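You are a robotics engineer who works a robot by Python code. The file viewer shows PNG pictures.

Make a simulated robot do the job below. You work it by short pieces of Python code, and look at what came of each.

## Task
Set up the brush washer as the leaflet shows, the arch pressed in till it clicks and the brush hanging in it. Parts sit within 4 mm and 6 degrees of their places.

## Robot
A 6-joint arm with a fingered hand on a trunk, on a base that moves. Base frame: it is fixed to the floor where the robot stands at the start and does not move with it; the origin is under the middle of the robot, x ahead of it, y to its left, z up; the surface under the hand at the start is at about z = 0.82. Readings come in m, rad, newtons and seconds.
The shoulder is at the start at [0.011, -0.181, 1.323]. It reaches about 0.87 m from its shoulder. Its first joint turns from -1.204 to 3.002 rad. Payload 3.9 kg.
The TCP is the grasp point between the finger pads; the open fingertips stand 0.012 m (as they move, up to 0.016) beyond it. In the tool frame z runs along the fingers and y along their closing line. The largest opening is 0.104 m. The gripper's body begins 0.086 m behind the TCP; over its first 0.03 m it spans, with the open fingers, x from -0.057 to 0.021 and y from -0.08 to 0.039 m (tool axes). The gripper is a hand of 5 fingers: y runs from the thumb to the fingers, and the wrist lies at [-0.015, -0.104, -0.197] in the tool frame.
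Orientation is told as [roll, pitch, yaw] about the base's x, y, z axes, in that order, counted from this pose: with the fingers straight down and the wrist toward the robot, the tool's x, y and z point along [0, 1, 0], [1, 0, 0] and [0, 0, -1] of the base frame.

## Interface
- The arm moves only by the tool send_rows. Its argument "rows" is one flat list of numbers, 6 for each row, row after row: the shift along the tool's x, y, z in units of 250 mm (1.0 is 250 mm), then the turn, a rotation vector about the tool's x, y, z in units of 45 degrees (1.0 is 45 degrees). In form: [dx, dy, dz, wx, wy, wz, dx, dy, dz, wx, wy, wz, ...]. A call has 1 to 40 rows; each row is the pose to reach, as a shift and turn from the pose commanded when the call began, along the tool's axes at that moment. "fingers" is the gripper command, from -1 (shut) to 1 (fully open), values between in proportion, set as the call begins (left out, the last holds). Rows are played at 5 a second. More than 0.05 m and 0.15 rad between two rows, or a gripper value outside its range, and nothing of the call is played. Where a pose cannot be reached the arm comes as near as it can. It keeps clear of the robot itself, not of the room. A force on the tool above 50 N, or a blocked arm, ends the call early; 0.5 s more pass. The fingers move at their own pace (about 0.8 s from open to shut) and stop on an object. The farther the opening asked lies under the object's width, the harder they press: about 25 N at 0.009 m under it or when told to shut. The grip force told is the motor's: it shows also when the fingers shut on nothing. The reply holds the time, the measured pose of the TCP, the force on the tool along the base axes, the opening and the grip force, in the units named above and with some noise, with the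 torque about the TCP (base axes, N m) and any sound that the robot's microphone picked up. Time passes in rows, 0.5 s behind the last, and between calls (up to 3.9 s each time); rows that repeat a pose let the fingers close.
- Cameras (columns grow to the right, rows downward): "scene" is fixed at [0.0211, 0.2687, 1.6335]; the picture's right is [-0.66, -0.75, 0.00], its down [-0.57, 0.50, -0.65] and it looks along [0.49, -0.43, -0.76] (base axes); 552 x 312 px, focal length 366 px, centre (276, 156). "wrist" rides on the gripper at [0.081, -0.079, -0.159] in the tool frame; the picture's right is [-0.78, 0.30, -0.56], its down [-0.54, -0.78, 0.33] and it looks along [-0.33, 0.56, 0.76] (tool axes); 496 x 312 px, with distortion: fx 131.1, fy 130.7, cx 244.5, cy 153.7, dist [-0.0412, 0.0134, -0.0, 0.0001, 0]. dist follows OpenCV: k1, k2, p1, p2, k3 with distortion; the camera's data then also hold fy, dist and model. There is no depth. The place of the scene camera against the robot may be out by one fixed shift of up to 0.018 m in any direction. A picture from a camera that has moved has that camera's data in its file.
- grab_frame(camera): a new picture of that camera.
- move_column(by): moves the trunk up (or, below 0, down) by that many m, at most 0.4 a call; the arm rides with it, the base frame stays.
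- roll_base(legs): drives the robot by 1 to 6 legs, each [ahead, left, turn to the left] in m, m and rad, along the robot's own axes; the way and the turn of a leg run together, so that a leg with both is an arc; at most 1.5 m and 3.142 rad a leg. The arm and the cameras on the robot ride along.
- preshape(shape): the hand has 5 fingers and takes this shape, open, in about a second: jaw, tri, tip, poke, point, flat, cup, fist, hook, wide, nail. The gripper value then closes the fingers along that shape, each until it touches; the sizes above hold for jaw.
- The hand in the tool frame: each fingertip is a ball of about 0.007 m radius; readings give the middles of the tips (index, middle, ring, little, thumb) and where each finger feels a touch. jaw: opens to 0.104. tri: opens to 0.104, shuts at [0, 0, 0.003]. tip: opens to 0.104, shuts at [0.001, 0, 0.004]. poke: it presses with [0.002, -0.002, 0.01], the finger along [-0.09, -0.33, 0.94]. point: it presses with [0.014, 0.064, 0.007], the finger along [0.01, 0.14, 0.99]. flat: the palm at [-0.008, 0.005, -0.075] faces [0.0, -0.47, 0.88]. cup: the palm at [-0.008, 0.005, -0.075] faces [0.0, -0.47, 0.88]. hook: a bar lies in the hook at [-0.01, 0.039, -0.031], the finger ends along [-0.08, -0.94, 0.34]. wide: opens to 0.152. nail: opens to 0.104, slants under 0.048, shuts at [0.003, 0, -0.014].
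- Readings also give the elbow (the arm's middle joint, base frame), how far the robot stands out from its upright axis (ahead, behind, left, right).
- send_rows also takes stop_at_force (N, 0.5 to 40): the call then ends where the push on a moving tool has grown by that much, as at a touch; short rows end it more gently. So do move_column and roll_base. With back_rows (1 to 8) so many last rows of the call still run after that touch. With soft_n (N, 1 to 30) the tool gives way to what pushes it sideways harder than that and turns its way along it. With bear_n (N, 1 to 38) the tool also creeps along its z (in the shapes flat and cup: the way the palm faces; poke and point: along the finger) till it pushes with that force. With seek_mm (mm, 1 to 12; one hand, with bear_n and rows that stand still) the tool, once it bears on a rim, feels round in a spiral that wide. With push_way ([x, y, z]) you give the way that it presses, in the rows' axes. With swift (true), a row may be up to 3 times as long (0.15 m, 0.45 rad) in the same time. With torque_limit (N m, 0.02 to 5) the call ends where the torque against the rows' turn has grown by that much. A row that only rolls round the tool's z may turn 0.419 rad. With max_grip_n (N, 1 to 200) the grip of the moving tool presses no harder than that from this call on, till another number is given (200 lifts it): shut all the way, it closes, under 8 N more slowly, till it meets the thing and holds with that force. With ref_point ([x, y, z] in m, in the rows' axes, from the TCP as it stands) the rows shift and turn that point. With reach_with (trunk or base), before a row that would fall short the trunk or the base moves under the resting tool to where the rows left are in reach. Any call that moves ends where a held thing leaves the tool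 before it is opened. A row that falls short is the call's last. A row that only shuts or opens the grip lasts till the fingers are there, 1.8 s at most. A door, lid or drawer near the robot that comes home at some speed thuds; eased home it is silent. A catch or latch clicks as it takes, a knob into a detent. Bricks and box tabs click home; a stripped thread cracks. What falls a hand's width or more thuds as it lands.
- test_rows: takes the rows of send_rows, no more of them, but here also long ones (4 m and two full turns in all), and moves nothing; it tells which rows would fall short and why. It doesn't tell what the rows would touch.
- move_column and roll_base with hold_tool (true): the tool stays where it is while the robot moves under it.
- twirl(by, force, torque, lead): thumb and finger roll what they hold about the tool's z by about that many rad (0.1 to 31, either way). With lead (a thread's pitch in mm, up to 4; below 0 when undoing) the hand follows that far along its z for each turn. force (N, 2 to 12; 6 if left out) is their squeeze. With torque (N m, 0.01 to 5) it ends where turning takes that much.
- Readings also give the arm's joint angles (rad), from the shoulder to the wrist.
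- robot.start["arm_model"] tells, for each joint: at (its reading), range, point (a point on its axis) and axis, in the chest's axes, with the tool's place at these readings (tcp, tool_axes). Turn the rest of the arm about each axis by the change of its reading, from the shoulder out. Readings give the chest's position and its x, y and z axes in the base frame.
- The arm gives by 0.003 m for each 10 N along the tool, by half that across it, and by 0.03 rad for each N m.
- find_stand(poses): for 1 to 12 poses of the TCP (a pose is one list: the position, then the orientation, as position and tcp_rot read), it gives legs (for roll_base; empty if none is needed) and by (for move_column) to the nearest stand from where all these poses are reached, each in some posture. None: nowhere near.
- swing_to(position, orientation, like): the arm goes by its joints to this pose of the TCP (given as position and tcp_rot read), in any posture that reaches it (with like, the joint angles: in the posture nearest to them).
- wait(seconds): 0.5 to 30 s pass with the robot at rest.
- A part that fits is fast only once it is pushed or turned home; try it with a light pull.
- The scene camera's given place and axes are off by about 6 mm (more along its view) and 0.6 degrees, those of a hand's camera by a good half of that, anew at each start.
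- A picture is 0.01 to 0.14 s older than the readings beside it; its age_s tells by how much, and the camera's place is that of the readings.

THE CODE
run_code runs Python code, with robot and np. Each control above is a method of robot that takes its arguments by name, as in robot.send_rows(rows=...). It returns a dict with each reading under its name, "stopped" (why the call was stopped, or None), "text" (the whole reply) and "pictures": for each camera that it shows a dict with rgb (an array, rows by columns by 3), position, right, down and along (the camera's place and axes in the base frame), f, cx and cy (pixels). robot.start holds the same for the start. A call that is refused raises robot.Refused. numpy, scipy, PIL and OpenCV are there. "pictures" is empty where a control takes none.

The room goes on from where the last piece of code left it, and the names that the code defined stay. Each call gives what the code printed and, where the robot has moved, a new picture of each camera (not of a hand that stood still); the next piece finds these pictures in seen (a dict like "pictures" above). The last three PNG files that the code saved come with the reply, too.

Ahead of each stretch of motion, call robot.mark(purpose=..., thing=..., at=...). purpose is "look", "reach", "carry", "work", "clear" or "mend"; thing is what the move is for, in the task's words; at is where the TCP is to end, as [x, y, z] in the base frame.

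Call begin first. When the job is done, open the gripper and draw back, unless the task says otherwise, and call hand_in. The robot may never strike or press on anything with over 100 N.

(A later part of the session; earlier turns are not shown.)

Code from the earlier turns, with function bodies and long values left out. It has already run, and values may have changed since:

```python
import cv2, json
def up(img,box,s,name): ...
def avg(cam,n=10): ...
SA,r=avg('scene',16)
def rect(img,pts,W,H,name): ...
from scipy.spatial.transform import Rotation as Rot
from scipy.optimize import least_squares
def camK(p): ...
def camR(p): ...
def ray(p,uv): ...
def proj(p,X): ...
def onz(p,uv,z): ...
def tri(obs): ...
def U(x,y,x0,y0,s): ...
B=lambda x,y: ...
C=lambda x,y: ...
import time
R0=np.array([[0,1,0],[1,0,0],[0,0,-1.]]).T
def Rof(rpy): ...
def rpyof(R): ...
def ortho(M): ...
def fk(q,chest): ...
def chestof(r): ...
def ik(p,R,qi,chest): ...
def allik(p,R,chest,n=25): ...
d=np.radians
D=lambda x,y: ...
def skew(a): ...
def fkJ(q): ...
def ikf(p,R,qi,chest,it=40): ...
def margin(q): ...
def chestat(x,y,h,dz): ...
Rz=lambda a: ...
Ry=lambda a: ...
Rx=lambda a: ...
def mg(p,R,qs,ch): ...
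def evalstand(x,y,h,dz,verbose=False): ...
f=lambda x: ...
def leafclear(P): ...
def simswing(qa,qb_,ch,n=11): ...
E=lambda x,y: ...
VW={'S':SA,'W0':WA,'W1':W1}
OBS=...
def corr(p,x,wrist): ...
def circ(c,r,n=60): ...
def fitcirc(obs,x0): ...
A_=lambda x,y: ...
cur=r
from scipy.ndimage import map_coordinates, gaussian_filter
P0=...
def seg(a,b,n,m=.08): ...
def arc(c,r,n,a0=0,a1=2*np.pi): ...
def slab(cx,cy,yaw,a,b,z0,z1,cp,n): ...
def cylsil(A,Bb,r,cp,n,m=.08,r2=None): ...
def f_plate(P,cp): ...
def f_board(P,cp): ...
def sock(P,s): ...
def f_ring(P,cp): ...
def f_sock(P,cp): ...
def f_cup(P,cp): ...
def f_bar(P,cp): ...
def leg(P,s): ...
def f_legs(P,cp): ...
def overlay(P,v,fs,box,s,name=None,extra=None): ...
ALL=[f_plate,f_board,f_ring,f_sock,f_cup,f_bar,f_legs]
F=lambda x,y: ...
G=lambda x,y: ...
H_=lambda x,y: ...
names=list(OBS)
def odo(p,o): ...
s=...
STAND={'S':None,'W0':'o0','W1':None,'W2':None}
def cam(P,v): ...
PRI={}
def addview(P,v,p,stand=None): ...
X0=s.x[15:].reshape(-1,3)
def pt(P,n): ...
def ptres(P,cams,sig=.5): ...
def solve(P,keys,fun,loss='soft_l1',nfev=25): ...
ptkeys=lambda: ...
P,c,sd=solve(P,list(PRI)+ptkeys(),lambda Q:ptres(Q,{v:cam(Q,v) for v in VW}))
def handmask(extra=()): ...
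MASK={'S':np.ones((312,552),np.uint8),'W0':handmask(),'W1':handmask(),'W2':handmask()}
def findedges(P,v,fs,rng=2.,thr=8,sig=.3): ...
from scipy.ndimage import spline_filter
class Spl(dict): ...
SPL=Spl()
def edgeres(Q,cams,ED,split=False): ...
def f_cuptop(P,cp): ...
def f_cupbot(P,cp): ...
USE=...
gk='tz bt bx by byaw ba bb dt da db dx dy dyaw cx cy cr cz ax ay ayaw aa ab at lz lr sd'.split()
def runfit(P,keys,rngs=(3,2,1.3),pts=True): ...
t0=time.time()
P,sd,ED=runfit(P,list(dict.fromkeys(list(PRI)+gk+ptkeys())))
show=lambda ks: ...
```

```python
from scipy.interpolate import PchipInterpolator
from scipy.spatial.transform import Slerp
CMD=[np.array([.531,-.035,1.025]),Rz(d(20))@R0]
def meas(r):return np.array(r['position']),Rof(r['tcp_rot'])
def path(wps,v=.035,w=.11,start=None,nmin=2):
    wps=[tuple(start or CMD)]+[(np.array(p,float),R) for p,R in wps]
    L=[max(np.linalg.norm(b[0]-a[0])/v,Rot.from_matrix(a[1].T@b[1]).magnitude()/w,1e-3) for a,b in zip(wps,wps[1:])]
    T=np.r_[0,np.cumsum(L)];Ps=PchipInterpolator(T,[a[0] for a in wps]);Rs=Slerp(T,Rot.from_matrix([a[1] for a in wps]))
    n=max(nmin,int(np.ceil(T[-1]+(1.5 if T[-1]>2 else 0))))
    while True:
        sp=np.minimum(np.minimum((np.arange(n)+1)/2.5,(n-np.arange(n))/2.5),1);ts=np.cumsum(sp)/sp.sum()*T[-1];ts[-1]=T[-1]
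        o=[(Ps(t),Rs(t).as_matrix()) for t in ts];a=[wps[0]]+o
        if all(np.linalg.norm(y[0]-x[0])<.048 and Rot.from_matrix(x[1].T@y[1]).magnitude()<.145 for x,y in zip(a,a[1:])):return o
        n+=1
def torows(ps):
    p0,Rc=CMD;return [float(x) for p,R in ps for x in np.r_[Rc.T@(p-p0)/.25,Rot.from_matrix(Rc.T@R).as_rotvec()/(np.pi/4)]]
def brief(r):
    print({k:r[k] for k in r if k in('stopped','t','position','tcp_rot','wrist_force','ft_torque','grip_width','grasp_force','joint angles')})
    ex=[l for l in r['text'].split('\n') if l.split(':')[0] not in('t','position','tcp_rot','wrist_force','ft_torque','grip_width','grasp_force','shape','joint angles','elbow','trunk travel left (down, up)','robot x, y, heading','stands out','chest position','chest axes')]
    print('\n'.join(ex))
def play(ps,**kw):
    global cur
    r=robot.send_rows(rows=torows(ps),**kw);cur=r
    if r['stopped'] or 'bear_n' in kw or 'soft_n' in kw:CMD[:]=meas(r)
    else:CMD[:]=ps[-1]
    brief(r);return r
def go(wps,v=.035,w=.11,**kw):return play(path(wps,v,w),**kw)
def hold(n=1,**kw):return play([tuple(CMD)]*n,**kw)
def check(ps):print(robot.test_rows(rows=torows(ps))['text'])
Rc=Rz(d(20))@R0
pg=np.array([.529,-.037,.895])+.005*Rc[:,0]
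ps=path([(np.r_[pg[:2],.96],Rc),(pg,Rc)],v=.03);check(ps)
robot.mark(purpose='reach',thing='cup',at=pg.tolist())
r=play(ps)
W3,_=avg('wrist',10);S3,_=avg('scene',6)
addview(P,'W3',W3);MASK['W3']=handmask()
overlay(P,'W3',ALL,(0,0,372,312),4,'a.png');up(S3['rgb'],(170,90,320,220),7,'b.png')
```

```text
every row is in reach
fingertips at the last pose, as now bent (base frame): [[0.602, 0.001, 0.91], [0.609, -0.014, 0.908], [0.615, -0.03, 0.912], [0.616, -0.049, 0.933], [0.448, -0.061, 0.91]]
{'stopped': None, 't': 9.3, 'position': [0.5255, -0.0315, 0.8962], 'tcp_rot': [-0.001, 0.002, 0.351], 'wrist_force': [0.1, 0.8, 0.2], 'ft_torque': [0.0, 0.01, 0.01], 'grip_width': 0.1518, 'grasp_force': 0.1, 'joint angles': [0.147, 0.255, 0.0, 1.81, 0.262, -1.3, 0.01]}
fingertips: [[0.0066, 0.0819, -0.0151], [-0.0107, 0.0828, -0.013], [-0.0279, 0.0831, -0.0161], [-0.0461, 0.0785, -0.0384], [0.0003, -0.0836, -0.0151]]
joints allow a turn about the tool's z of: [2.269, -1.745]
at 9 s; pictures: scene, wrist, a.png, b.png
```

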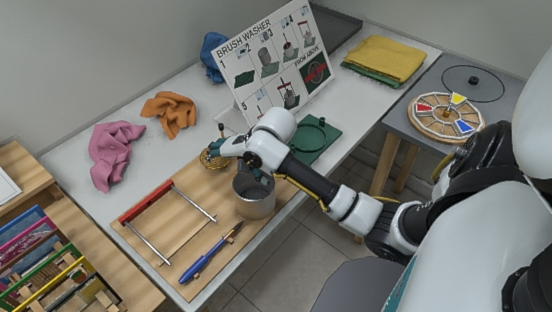

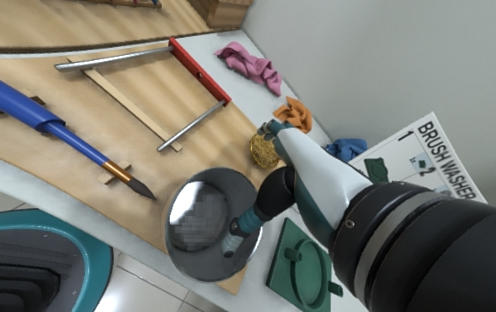

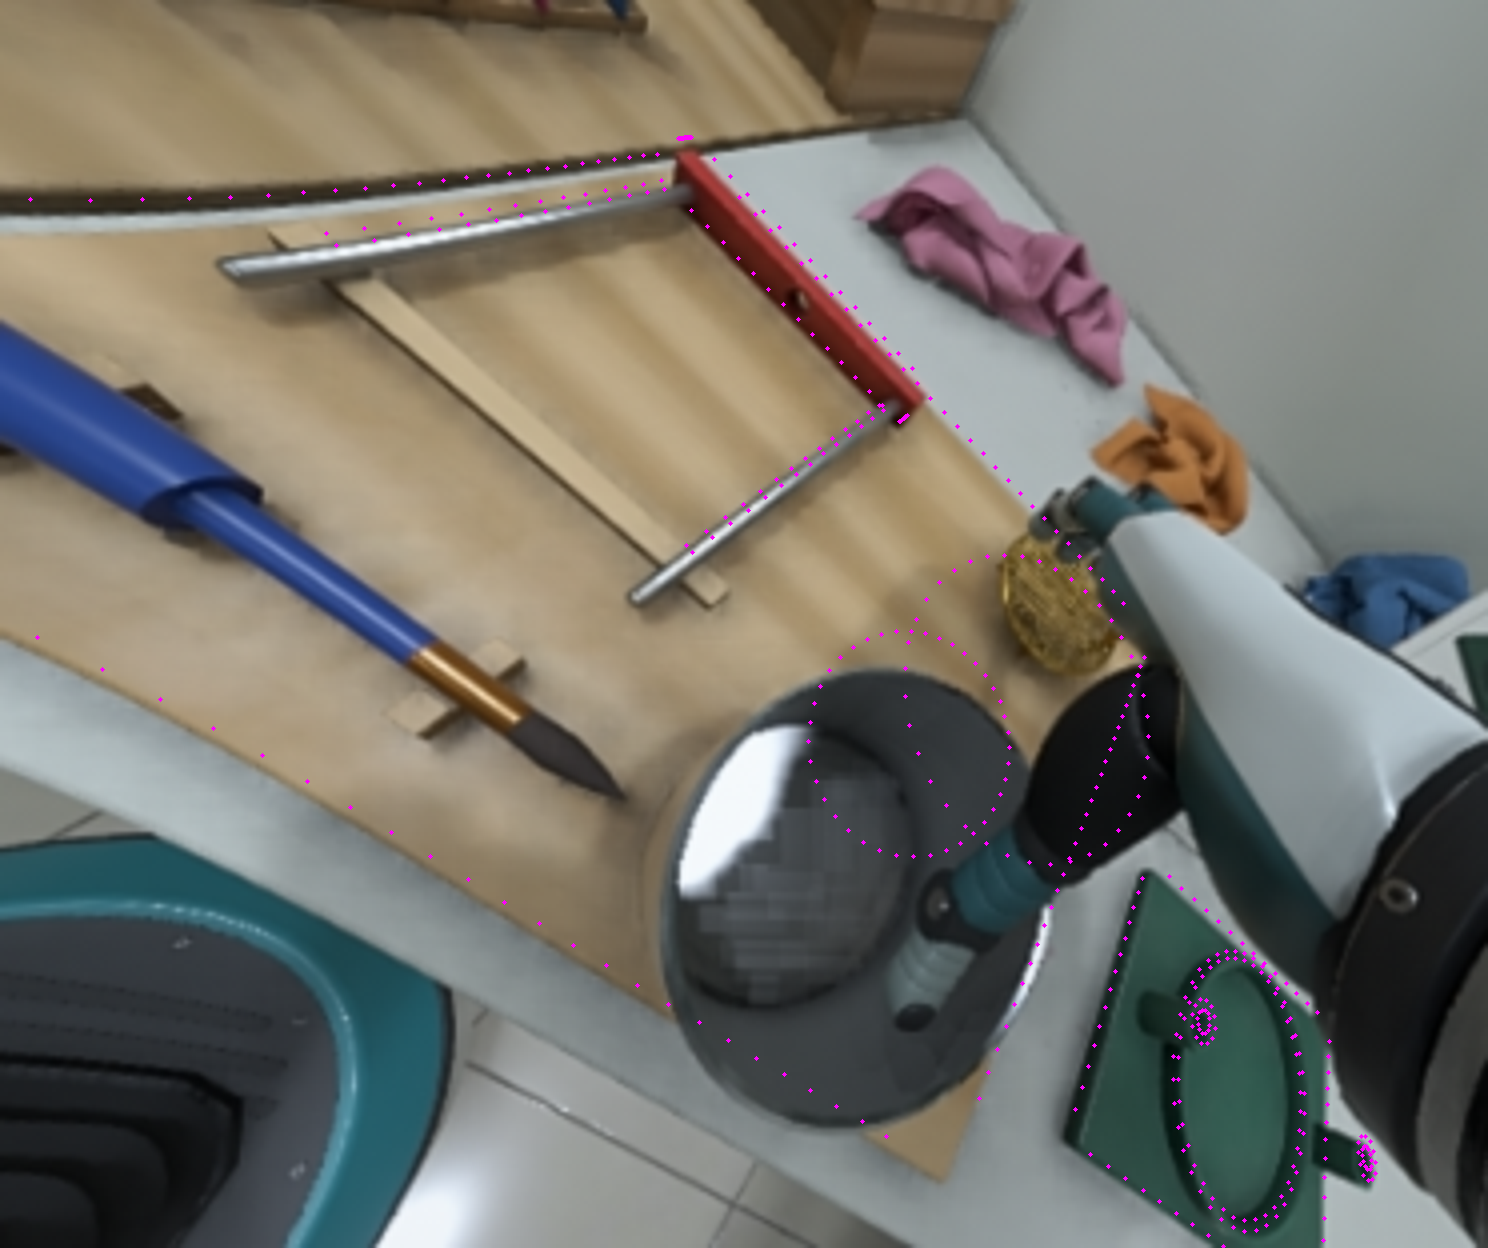

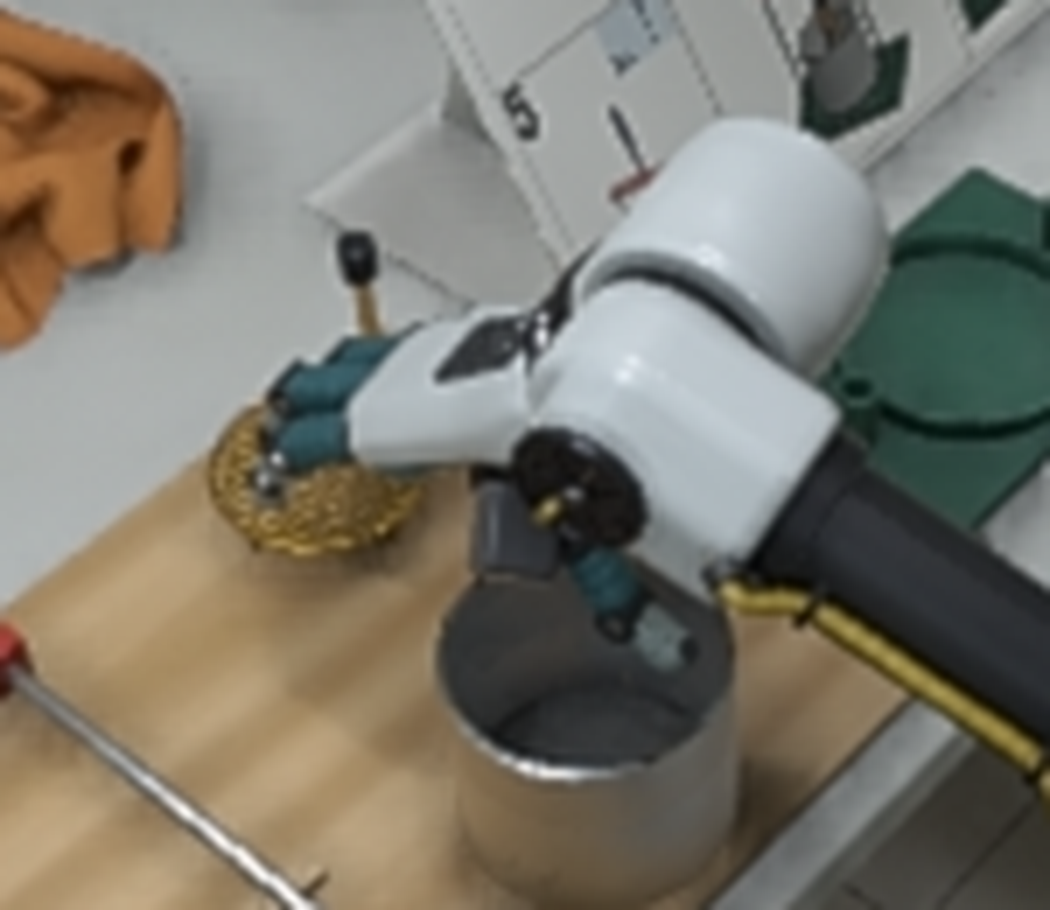

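```python
print(r['text'])
I_=lambda x,y:U(x,y,0,0,4)
for n,xy in dict(c_fl=(1146,869),c_nl=(1065,1140),sockR=(1367,1166),sockL=(1197,1026),bd_nr=(945,1181),legR=(634,600),legL=(224,268),hole=(798,299),btip=(627,801)).items():OBS[n]['W3']=I_(*xy)
OBS['leafTL']['W3']=(433.5,110.5)
P,c,sd=solve(P,[k for k in PRI if k not in('lr','aa')]+ptkeys(),lambda Q:ptres(Q,{v:cam(Q,v) for v in VW}));print(c)
show(list(PRI))
for n in OBS:print(n,pt(P,n),{v:np.round(proj(cam(P,v),pt(P,n))[0]-uv,1).tolist() for v,uv in OBS[n].items()})
VW['S3']=S3;MASK['S3']=MASK['S']
J_=lambda x,y:U(x,y,170,90,7)
print(fitcirc([(cam(P,'S3'),[J_(436,655),J_(580,780),J_(735,650),J_(480,750),J_(690,735),J_(465,595)]),(cam(P,'W3'),[I_(660,920),I_(880,668),I_(830,1128),I_(1050,920),I_(730,725),I_(710,1070),I_(985,1055),I_(1000,725)])],[.46,-.05,.91,.05]))
Sn,_=avg('scene',6)
dif=np.abs(Sn['rgb'].astype(int)-SA['rgb'].astype(int)).sum(2).clip(0,255).astype(np.uint8)
up(dif,(0,0,552,312),3,'a.png');up(Sn['rgb'],(190,130,320,240),9,'b.png');up(W3['rgb'],(140,140,300,312),7,'c.png')
```

```text
t: 9.3
position: [0.5255, -0.0315, 0.8962]
tcp_rot: [-0.001, 0.002, 0.351]
wrist_force: [0.1, 0.8, 0.2]
ft_torque: [0.0, 0.01, 0.01]
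grip_width: 0.1518
grasp_force: 0.1
shape: wide
fingertips: [[0.0066, 0.0819, -0.0151], [-0.0107, 0.0828, -0.013], [-0.0279, 0.0831, -0.0161], [-0.0461, 0.0785, -0.0384], [0.0003, -0.0836, -0.0151]]
joint angles: [0.147, 0.255, 0.0, 1.81, 0.262, -1.3, 0.01]
elbow: [0.1341, -0.1167, 1.0126]
joints allow a turn about the tool's z of: [2.269, -1.745]
trunk travel left (down, up): [-0.425, 0.032]
robot x, y, heading: [-0.0268, 0.1077, 0.3]
stands out: [0.583, 0.299, 0.297, 0.36]
chest position: [-0.0526, 0.0985, 1.3234]
chest axes: [[0.9556, 0.2945, -0.004], [-0.2945, 0.9557, 0.0026], [0.0045, -0.0013, 1.0]]
21.09955514391755
s0 -0.0094(6.2), w0 -0.0000(2.9), s1 0.0013(6.6), w1 -0.0000(2.9), s2 0.0097(4.9), w2 -0.0006(3.0), s3 0.0032(6.3), w3 -0.0049(5.7), s4 -0.0023(6.4), w4 0.0002(3.2), s5 -0.0069(5.6), w5 -0.0060(4.8), o0x 0.0039(2.8), o0y 0.0032(3.0), o0h 0.0022(4.2), W0_0 -0.0000(0.4), W0_1 -0.0000(0.4), W0_2 0.0000(0.4), W0_3 0.0001(2.0), W0_4 0.0003(2.0), W0_5 0.0000(1.9), W1_0 0.0001(0.4), W1_1 0.0001(0.4), W1_2 -0.0000(0.4), W1_3 -0.0034(3.0), W1_4 0.0015(2.3), W1_5 -0.0007(1.8), W2_0 -0.0001(0.4), W2_1 0.0002(0.5), W2_2 0.0000(0.4), W2_3 -0.0003(1.7), W2_4 -0.0025(2.1), W2_5 0.0001(1.6), lr 0.0015(0.0), aa 0.0049(0.0), W3_0 0.0000(0.4), W3_1 -0.0005(0.7), W3_2 -0.0001(0.4), W3_3 0.0019(2.4), W3_4 0.0001(1.8), W3_5 -0.0000(1.6)
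c_fl [ 0.5846 -0.1911  0.8345] {'S': [-0.9, 0.1], 'W0': [0.1, 0.2], 'W1': [-0.4, -0.0], 'W3': [0.4, 0.1]}
c_nl [ 0.4598 -0.2091  0.8336] {'S': [0.0, 1.5], 'W0': [0.2, -0.1], 'W1': [-0.1, -0.5], 'W2': [-0.4, -0.2], 'W3': [0.7, 0.4]}
c_nr [ 0.487  -0.3948  0.8385] {'S': [0.1, -0.6], 'W0': [-0.0, 0.0], 'W1': [-0.0, 0.1], 'W2': [-0.3, -0.2]}
c_fr [ 0.6106 -0.3769  0.8377] {'S': [0.1, -0.1], 'W0': [0.1, -0.2], 'W2': [-0.4, 0.1]}
sockL [ 0.5251 -0.2213  0.8675] {'S': [0.1, 0.2], 'W0': [-0.2, 0.0], 'W1': [1.3, 0.0], 'W2': [-0.0, -0.1], 'W3': [-0.0, -0.0]}
sockR [ 0.5459 -0.3633  0.8706] {'S': [0.2, 0.1], 'W0': [-0.2, -0.0], 'W1': [0.1, 0.2], 'W2': [0.9, 0.0], 'W3': [-0.1, -0.2]}
leafTL [ 0.7622 -0.145   1.089 ] {'S': [-0.1, 0.4], 'W1': [0.2, -0.0], 'W2': [0.1, 0.2], 'W3': [-0.0, -0.1]}
bd_nr [ 0.4216 -0.1606  0.8339] {'S': [-0.1, -0.3], 'W1': [-0.0, 0.7], 'W2': [-0.0, -0.4], 'W3': [-0.1, -0.0]}
bd_fr [ 0.711  -0.1155  0.836 ] {'S': [-0.1, -0.1], 'W1': [-0.0, 0.1], 'W2': [-0.1, -0.0]}
knob [ 0.6522 -0.0774  0.942 ] {'S': [-0.1, -0.1], 'W1': [0.0, -0.0], 'W2': [-0.1, 0.2]}
legR [0.4754 0.0749 0.8497] {'S': [-0.1, -0.1], 'W1': [0.1, -0.0], 'W2': [-0.2, 0.6], 'W3': [-0.0, -0.2]}
hole [0.6324 0.1721 0.8485] {'S': [-0.0, -0.2], 'W1': [0.0, 0.1], 'W2': [0.3, 0.1], 'W3': [-0.6, -0.2]}
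legL [0.4546 0.217  0.8461] {'S': [0.2, 0.1], 'W2': [-0.2, 0.1], 'W3': [0.2, -0.1]}
btip [0.4339 0.0218 0.8494] {'S': [0.1, 0.0], 'W2': [0.3, 0.6], 'W3': [-0.2, -0.4]}
(array([ 0.4602, -0.0327,  0.9244,  0.0506]), array([ 0. ,  0.7,  0.4,  0.9, -1.4, -1. , -0.5, -0.8, -0.4,  1.1,  1.4, -0.5,  0.4, -0.5]))
at 9 s; pictures: a.png, b.png, c.png
```

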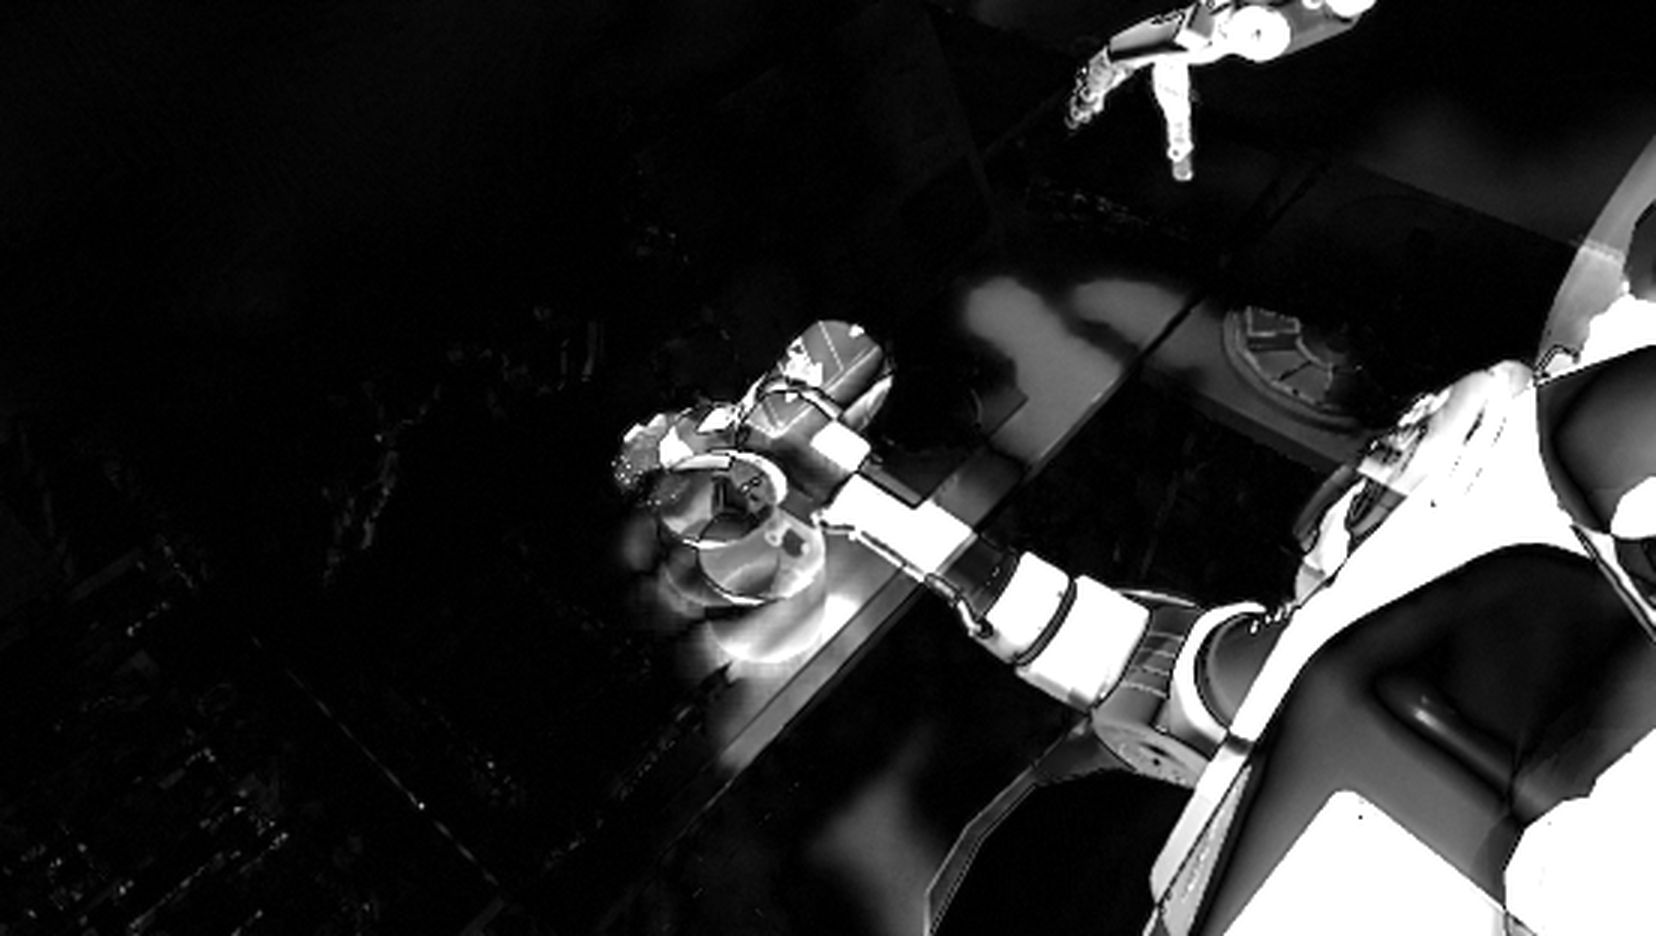

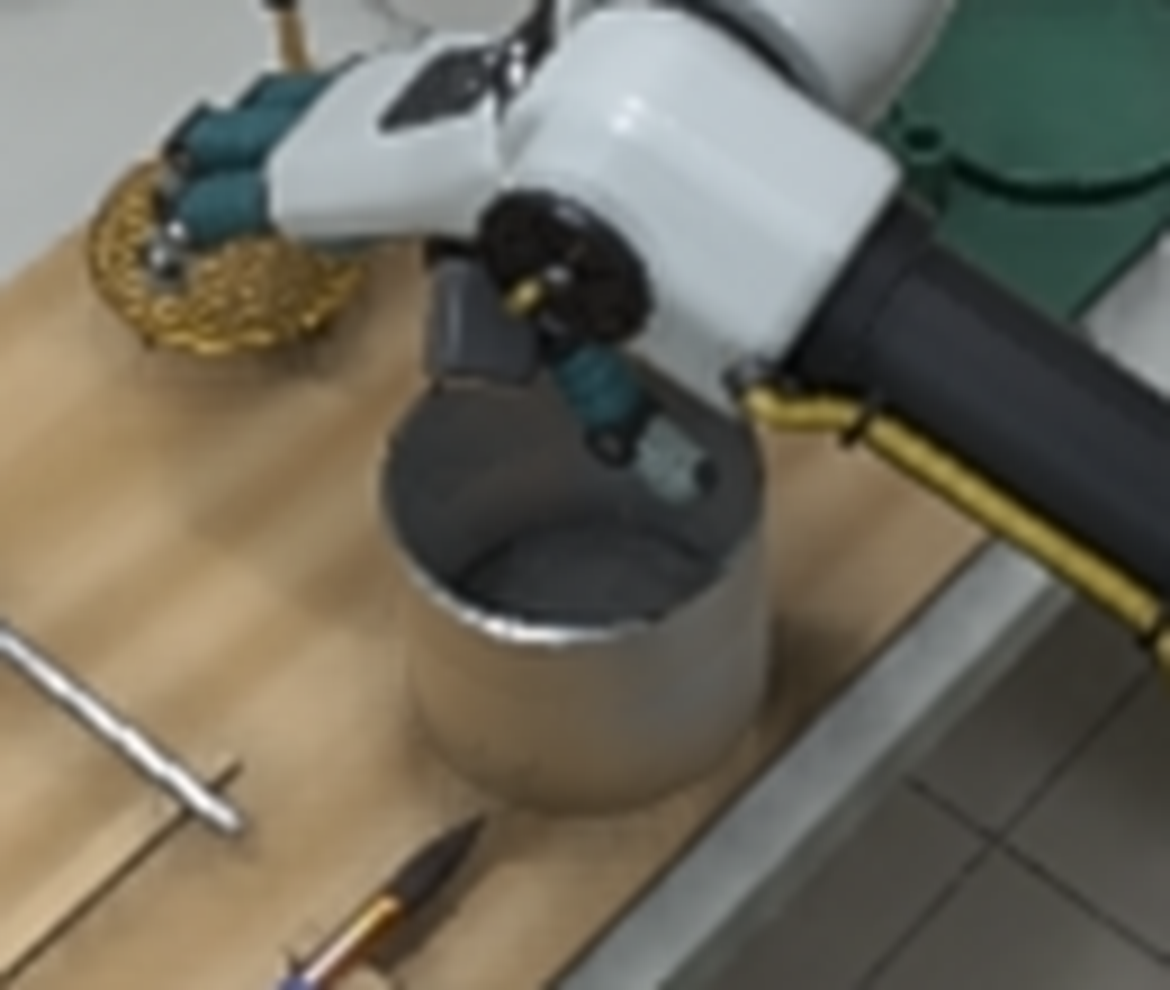

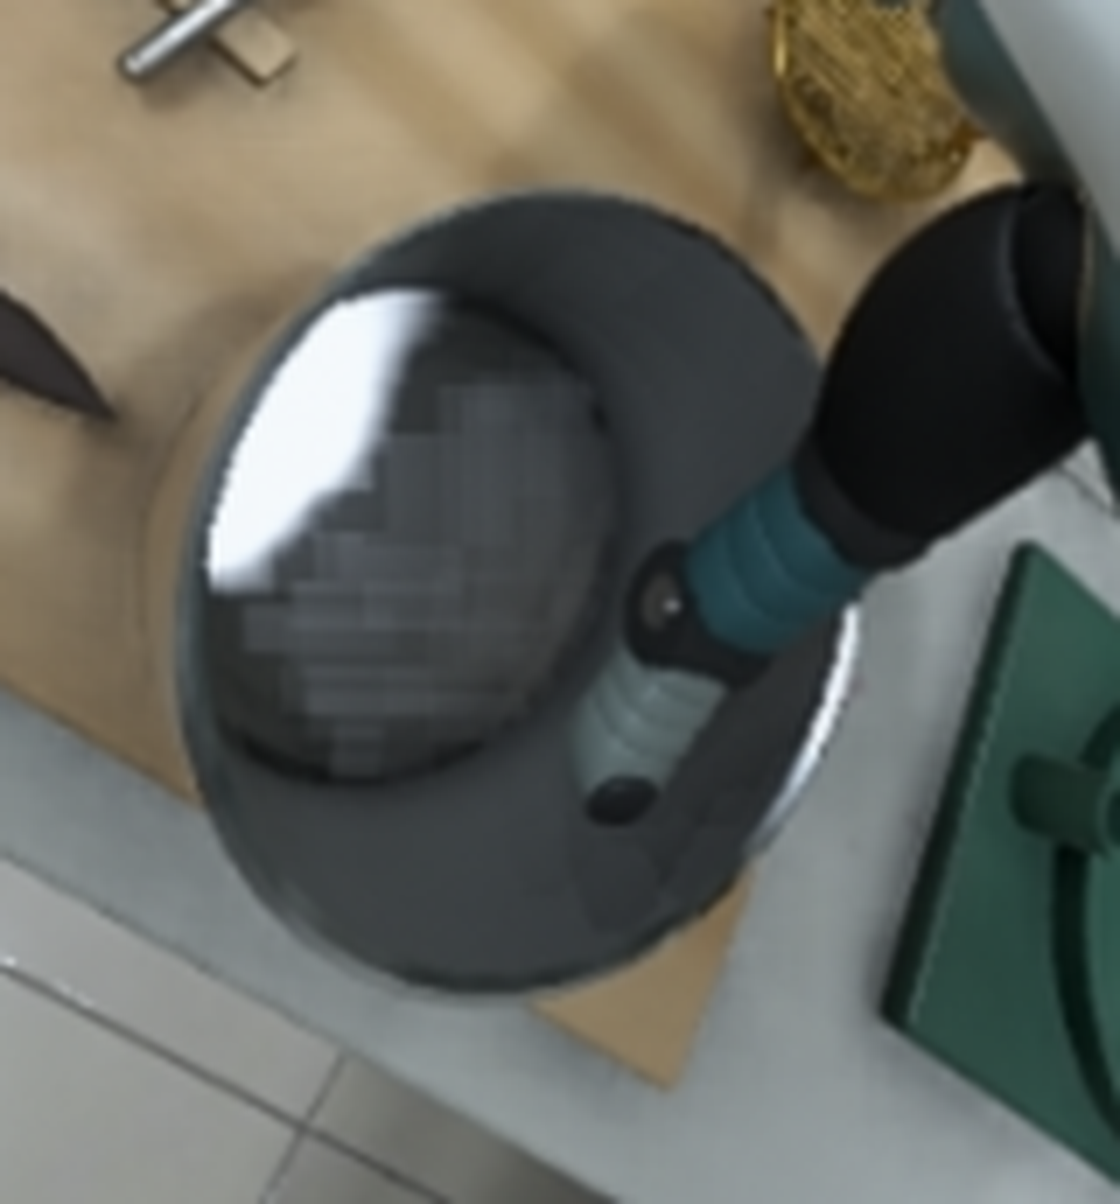

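```python
pg=np.array([.4602,-.0327,.897])+.005*Rc[:,0]
p0=CMD[0].copy()
ps=path([(p0+[0,0,.042],Rc),(np.r_[(p0[:2]+pg[:2])/2,.957],Rc),(np.r_[pg[:2],.955],Rc)],v=.03);check(ps)
robot.mark(purpose='mend',thing='cup',at=pg.tolist())
r=play(ps)
W4,_=avg('wrist',8);addview(P,'W4',W4);MASK['W4']=handmask()
P.update(cx=.4602,cy=-.0327,cz=.9244,dt=.835)
overlay(P,'W4',[f_cup],(0,0,372,312),4,'a.png')
```

```text
every row is in reach
fingertips at the last pose, as now bent (base frame): [[0.533, 0.006, 0.97], [0.54, -0.01, 0.968], [0.546, -0.026, 0.972], [0.547, -0.045, 0.993], [0.379, -0.057, 0.97]]
{'stopped': None, 't': 11.1, 'position': [0.4575, -0.0284, 0.9556], 'tcp_rot': [0.0, 0.003, 0.35], 'wrist_force': [-0.2, 0.0, -0.3], 'ft_torque': [0.03, 0.02, 0.0], 'grip_width': 0.1518, 'grasp_force': 0.0, 'joint angles': [0.014, 0.276, 0.0, 2.176, 0.248, -1.52, 0.112]}
fingertips: [[0.0066, 0.0819, -0.0151], [-0.0107, 0.0828, -0.013], [-0.0279, 0.0831, -0.0161], [-0.0461, 0.0785, -0.0384], [0.0003, -0.0836, -0.0151]]
joints allow a turn about the tool's z of: [0.524, -1.571]
at 11 s; pictures: scene, wrist, a.png
```

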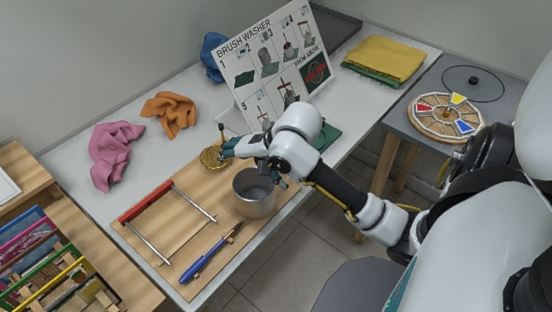

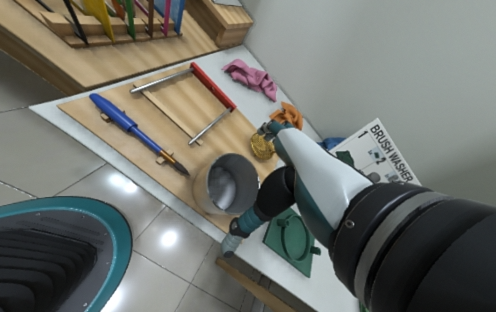

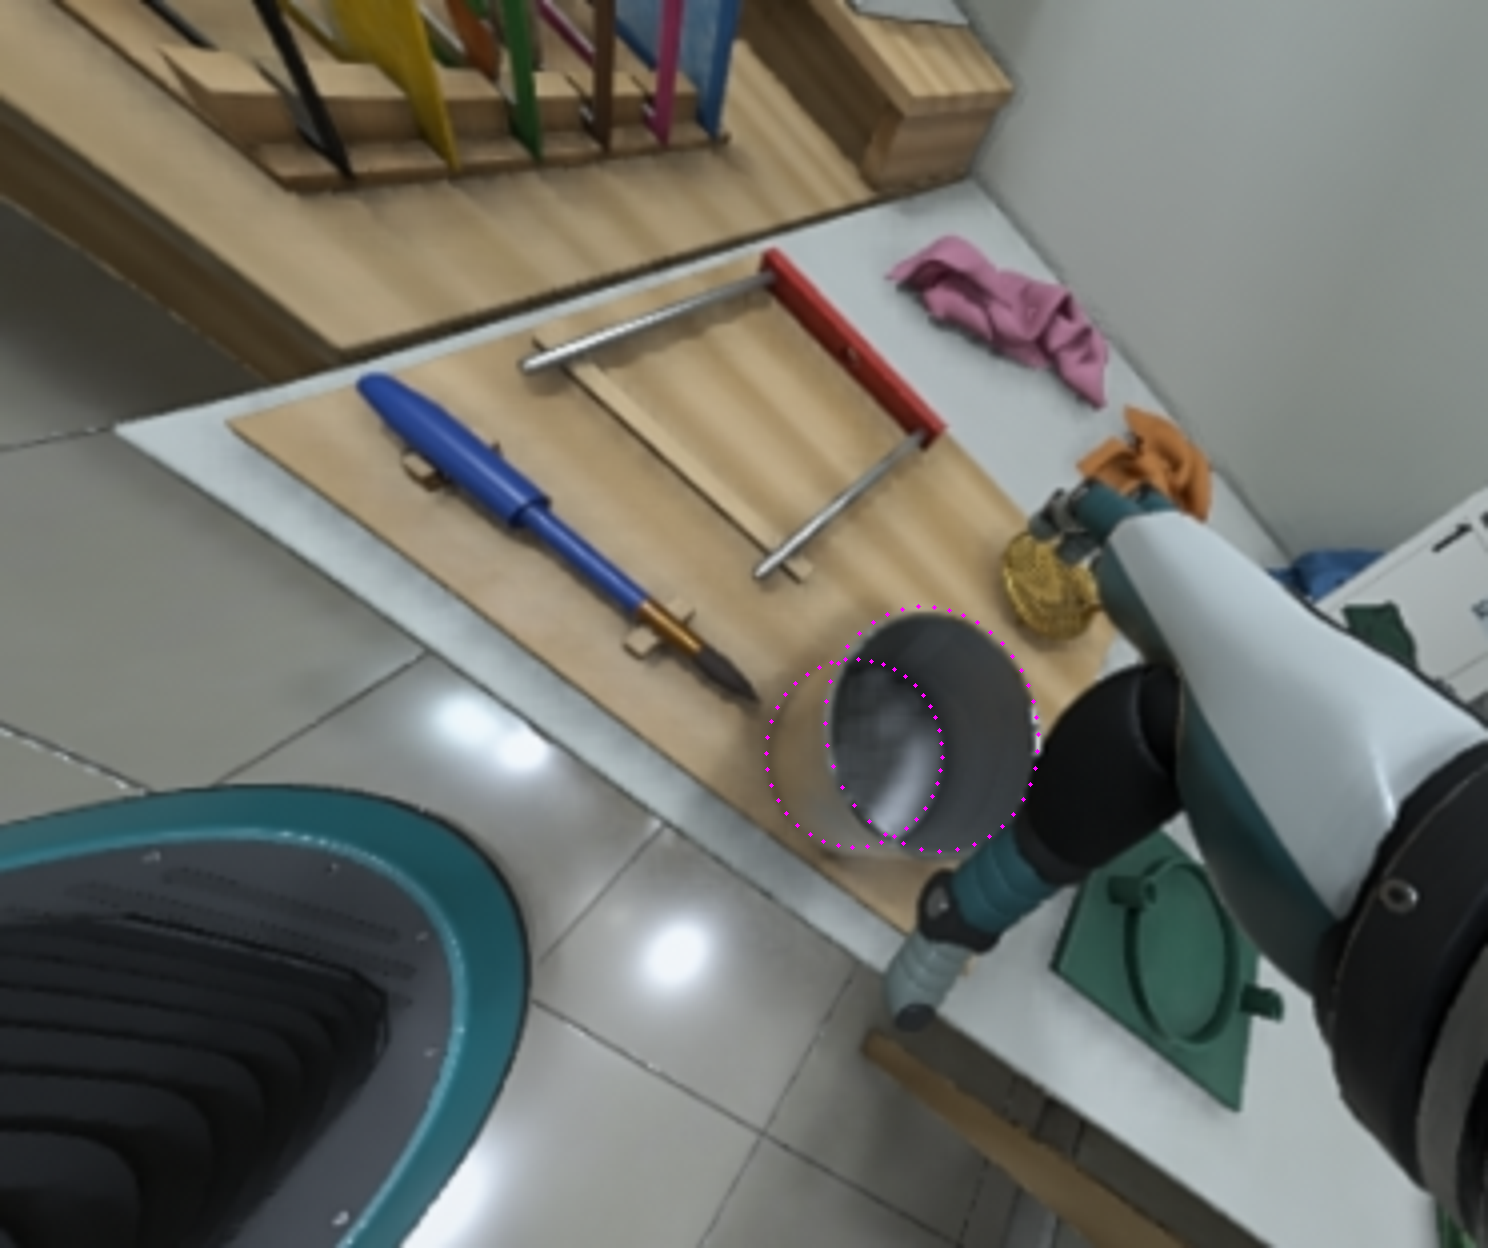

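```python
ps=path([(pg,Rc)],v=.022);check(ps)
robot.mark(purpose='reach',thing='cup',at=pg.tolist())
r=play(ps)
W5,_=avg('wrist',8);addview(P,'W5',W5);MASK['W5']=handmask()
overlay(P,'W5',[f_cup],(0,0,372,312),4,'a.png')
```

```text
every row is in reach
fingertips at the last pose, as now bent (base frame): [[0.533, 0.006, 0.912], [0.54, -0.01, 0.91], [0.546, -0.026, 0.914], [0.547, -0.045, 0.935], [0.379, -0.057, 0.912]]
{'stopped': None, 't': 12.7, 'position': [0.4573, -0.0274, 0.8983], 'tcp_rot': [0.001, 0.0, 0.35], 'wrist_force': [0.3, 0.5, 0.3], 'ft_torque': [-0.04, -0.02, -0.03], 'grip_width': 0.1518, 'grasp_force': 0.1, 'joint angles': [-0.045, 0.225, 0.0, 2.047, 0.206, -1.346, 0.056]}
fingertips: [[0.0066, 0.0819, -0.0151], [-0.0107, 0.0828, -0.013], [-0.0279, 0.0831, -0.0161], [-0.0461, 0.0785, -0.0384], [0.0003, -0.0836, -0.0151]]
joints allow a turn about the tool's z of: [0.349, -1.745]
at 13 s; pictures: scene, wrist, a.png
```

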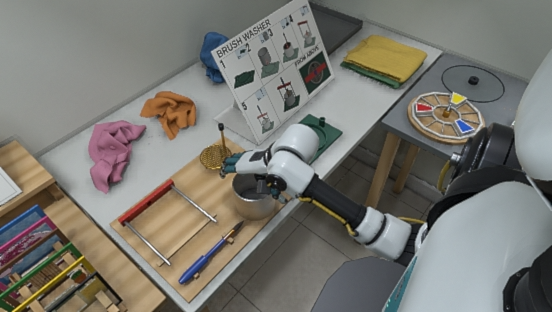

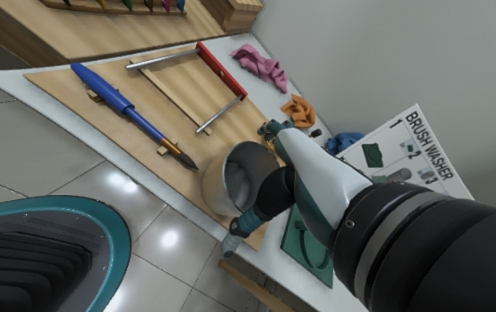

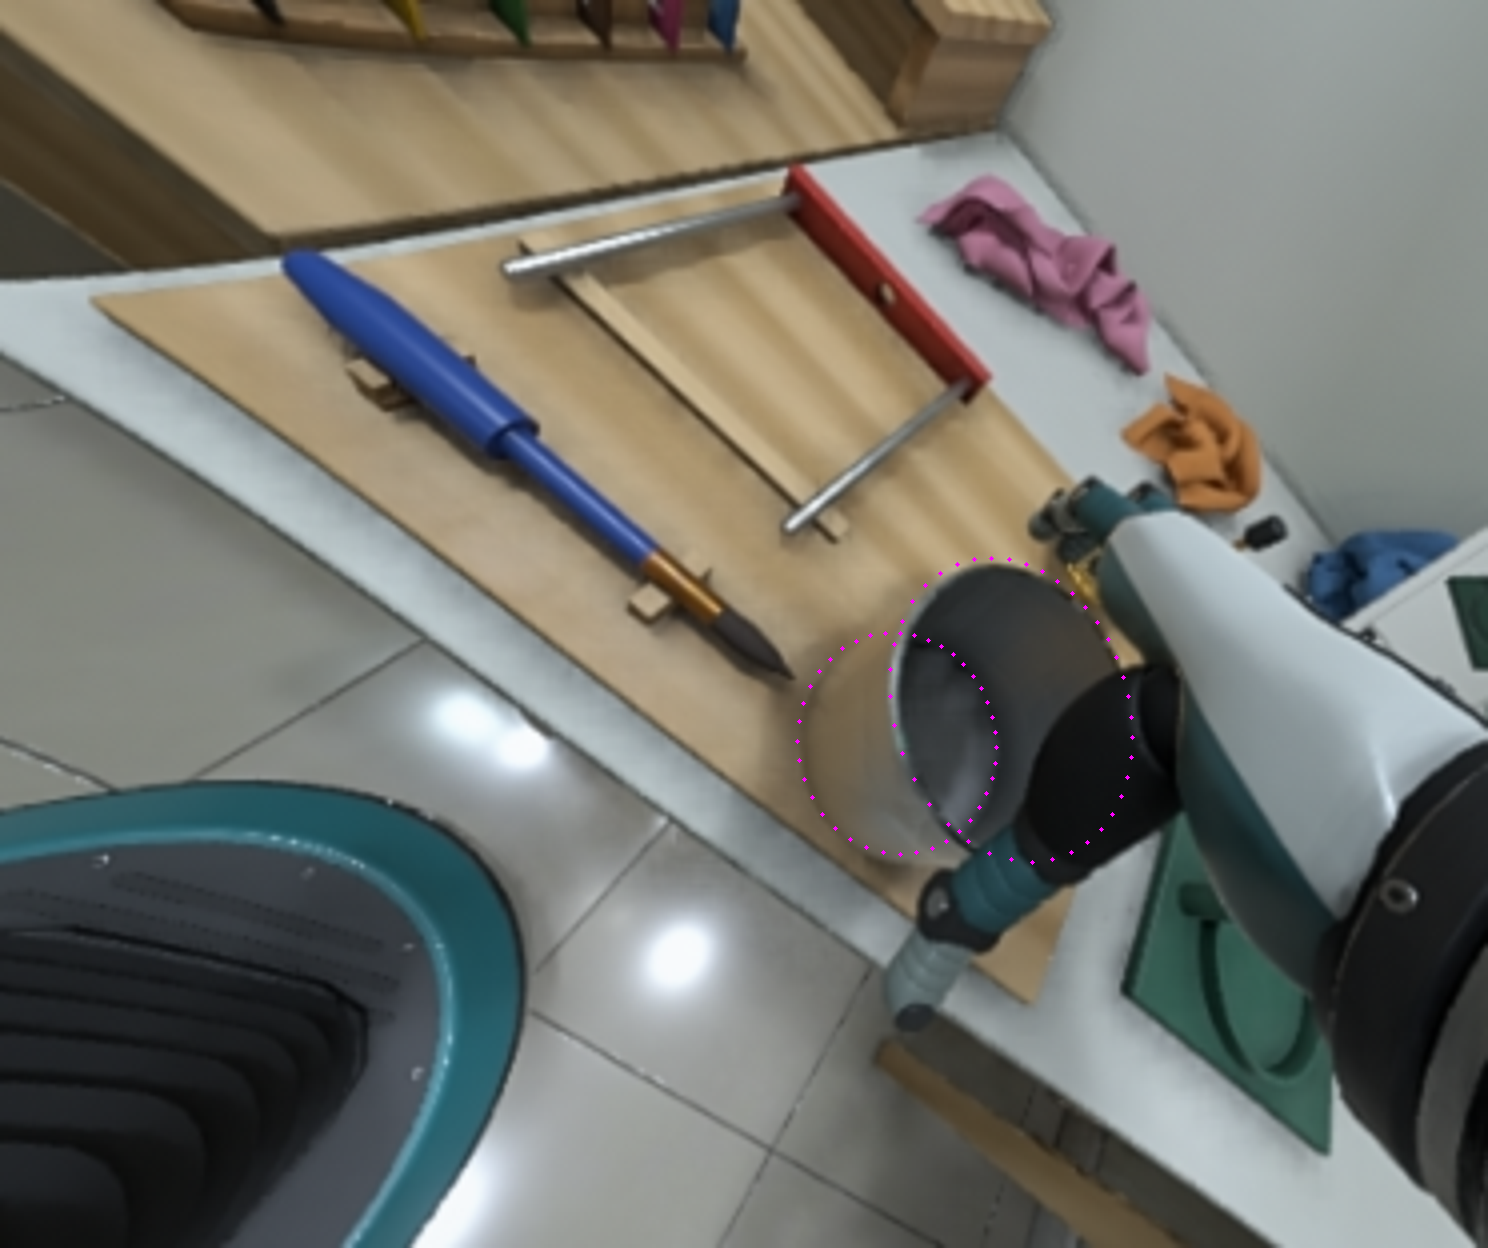

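```python
r=hold(1,fingers=-1,max_grip_n=18)
W6,_=avg('wrist',8);addview(P,'W6',W6);MASK['W6']=handmask()
overlay(P,'W6',[f_cup],(150,90,330,270),7,'a.png')
```

```text
{'stopped': None, 't': 15.2, 'position': [0.4578, -0.0279, 0.8985], 'tcp_rot': [0.001, -0.001, 0.351], 'wrist_force': [-0.9, 0.1, 1.6], 'ft_torque': [0.03, -0.09, 0.0], 'grip_width': 0.0987, 'grasp_force': 17.9, 'joint angles': [-0.045, 0.229, 0.0, 2.049, 0.209, -1.342, 0.058]}
mean force: [-0.37, -0.02, 0.35]
fingertips: [[0.0066, 0.0624, 0.0006], [-0.013, 0.0591, 0.0048], [-0.0278, 0.0561, 0.0002], [-0.0432, 0.0535, -0.0181], [0.0018, -0.0561, 0.0018]]
touch: [[0.006, 0.0535, -0.0204], [-0.012, 0.0549, 0.0043], [-0.0275, 0.0509, -0.0003], -, [0.0016, -0.0475, -0.02]]
joints allow a turn about the tool's z of: [0.349, -1.745]
at 15 s; pictures: scene, wrist, a.png
```

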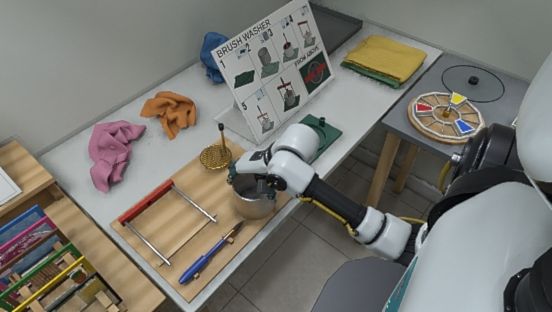

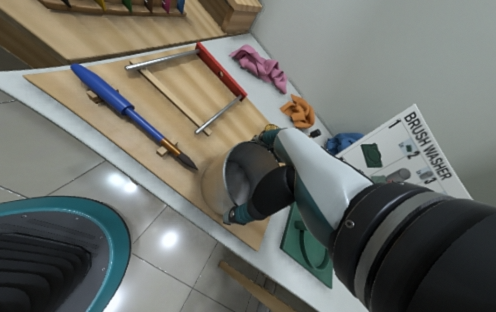

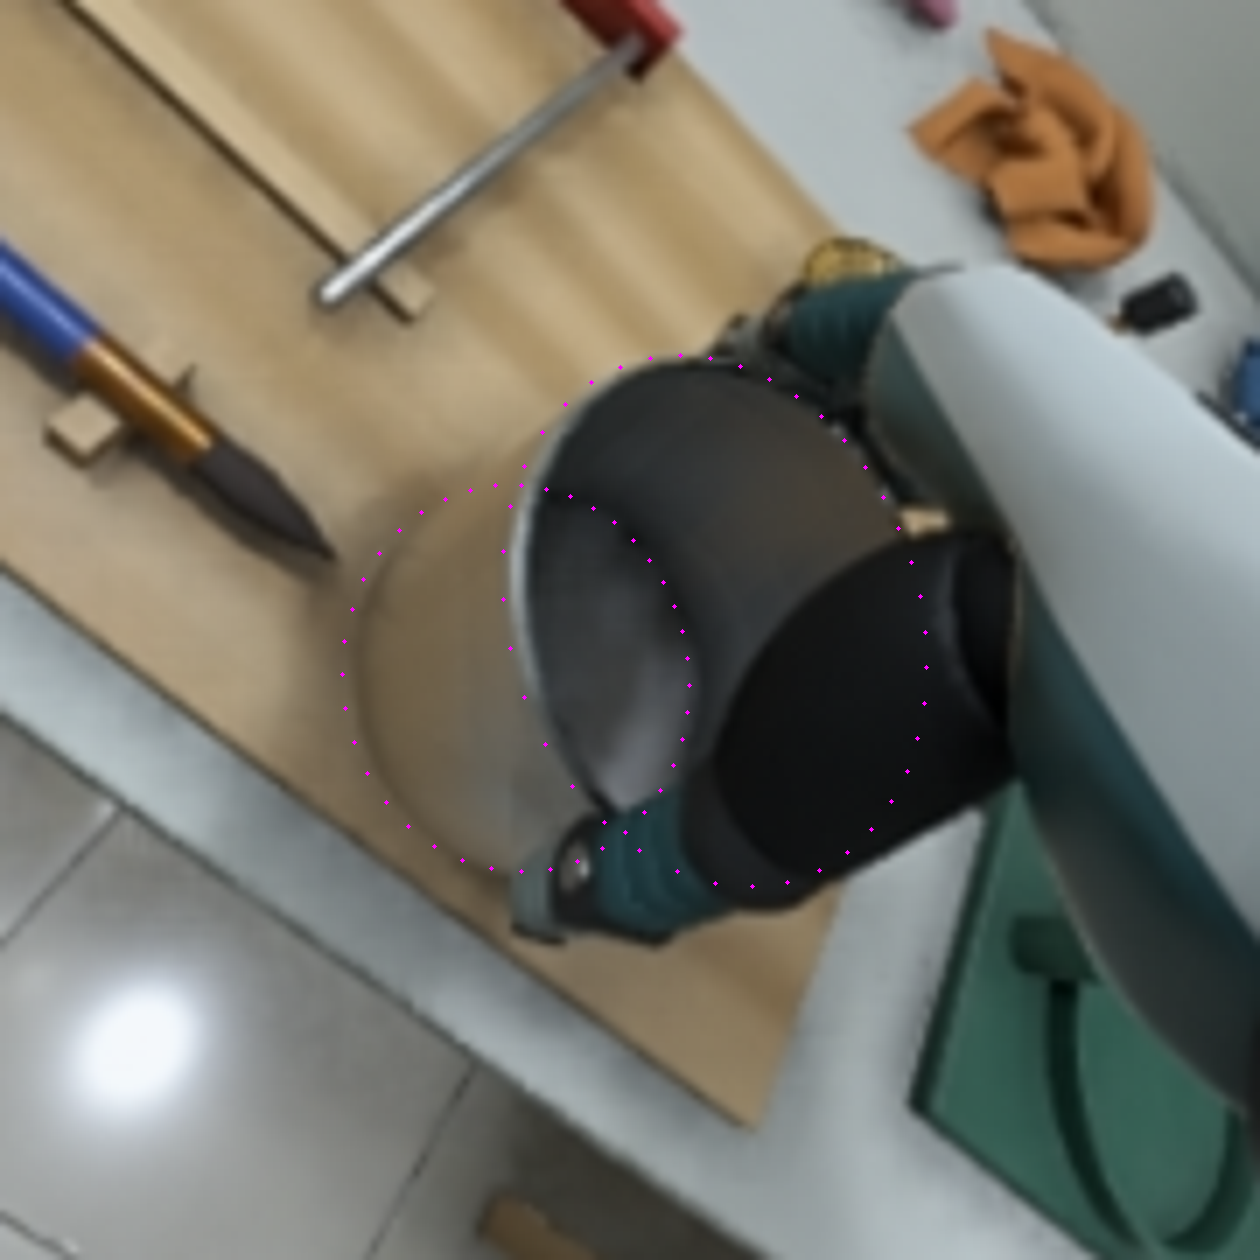

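```python
cupT=np.array([-.0065,.0035,0])
tgt=np.array([.5358,-.292,0])-Rc@cupT
p0=CMD[0].copy()
ps=path([(p0+[0,0,.035],Rc),(np.r_[p0[:2]+[.02,-.06],.962],Rc),(np.r_[tgt[:2]+[-.012,.06],.962],Rc),(np.r_[tgt[:2],.945],Rc)],v=.032);check(ps)
robot.mark(purpose='carry',thing='cup',at=[tgt[0],tgt[1],.899])
r=play(ps)
W7,_=avg('wrist',10);S7,_=avg('scene',8);addview(P,'W7',W7);MASK['W7']=handmask();VW['S7']=S7;MASK['S7']=MASK['S']
pm,Rm=meas(r);c=pm+Rm@cupT;P.update(cx=c[0],cy=c[1],cz=pm[2]+.0215)
P.update(bx=.5355,by=-.2928,bt=.836,tz=.832,sz=.868)
def f_cuph(P,cp):return [arc([P['cx'],P['cy'],P['cz']],P['cr'],40),arc([P['cx'],P['cy'],P['cz']-.088],P['cr'],40)]
overlay(P,'W7',[f_cuph,f_plate,f_ring,f_sock],(140,100,320,280),7,'a.png');overlay(P,'S7',[f_cuph,f_plate,f_ring,f_sock],(250,70,370,190),9,'b.png')
```

```text
every row is in reach
fingertips at the last pose, as now bent (base frame): [[0.586, -0.259, 0.944], [0.59, -0.278, 0.941], [0.592, -0.294, 0.945], [0.596, -0.309, 0.963], [0.477, -0.304, 0.943]]
{'stopped': None, 't': 18.1, 'position': [0.5287, -0.2867, 0.9442], 'tcp_rot': [0.002, 0.003, 0.351], 'wrist_force': [-0.4, -0.1, -2.0], 'ft_torque': [0.05, 0.0, 0.01], 'grip_width': 0.0995, 'grasp_force': 18.3, 'joint angles': [-0.325, 1.328, 0.0, 1.686, 1.22, -0.634, 0.108]}
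fingertips: [[0.0057, 0.0612, 0.0009], [-0.0112, 0.06, 0.0041], [-0.0285, 0.0554, -0.0003], [-0.0432, 0.0535, -0.0181], [0.0001, -0.0569, 0.0017]]
touch: [[0.0049, 0.0522, -0.0192], [-0.0111, 0.0534, 0.0039], [-0.0252, 0.0509, -0.0003], -, [0.0008, -0.0472, -0.0202]]
joints allow a turn about the tool's z of: [2.269, -1.396]
at 18 s; pictures: scene, wrist, a.png, b.png
```

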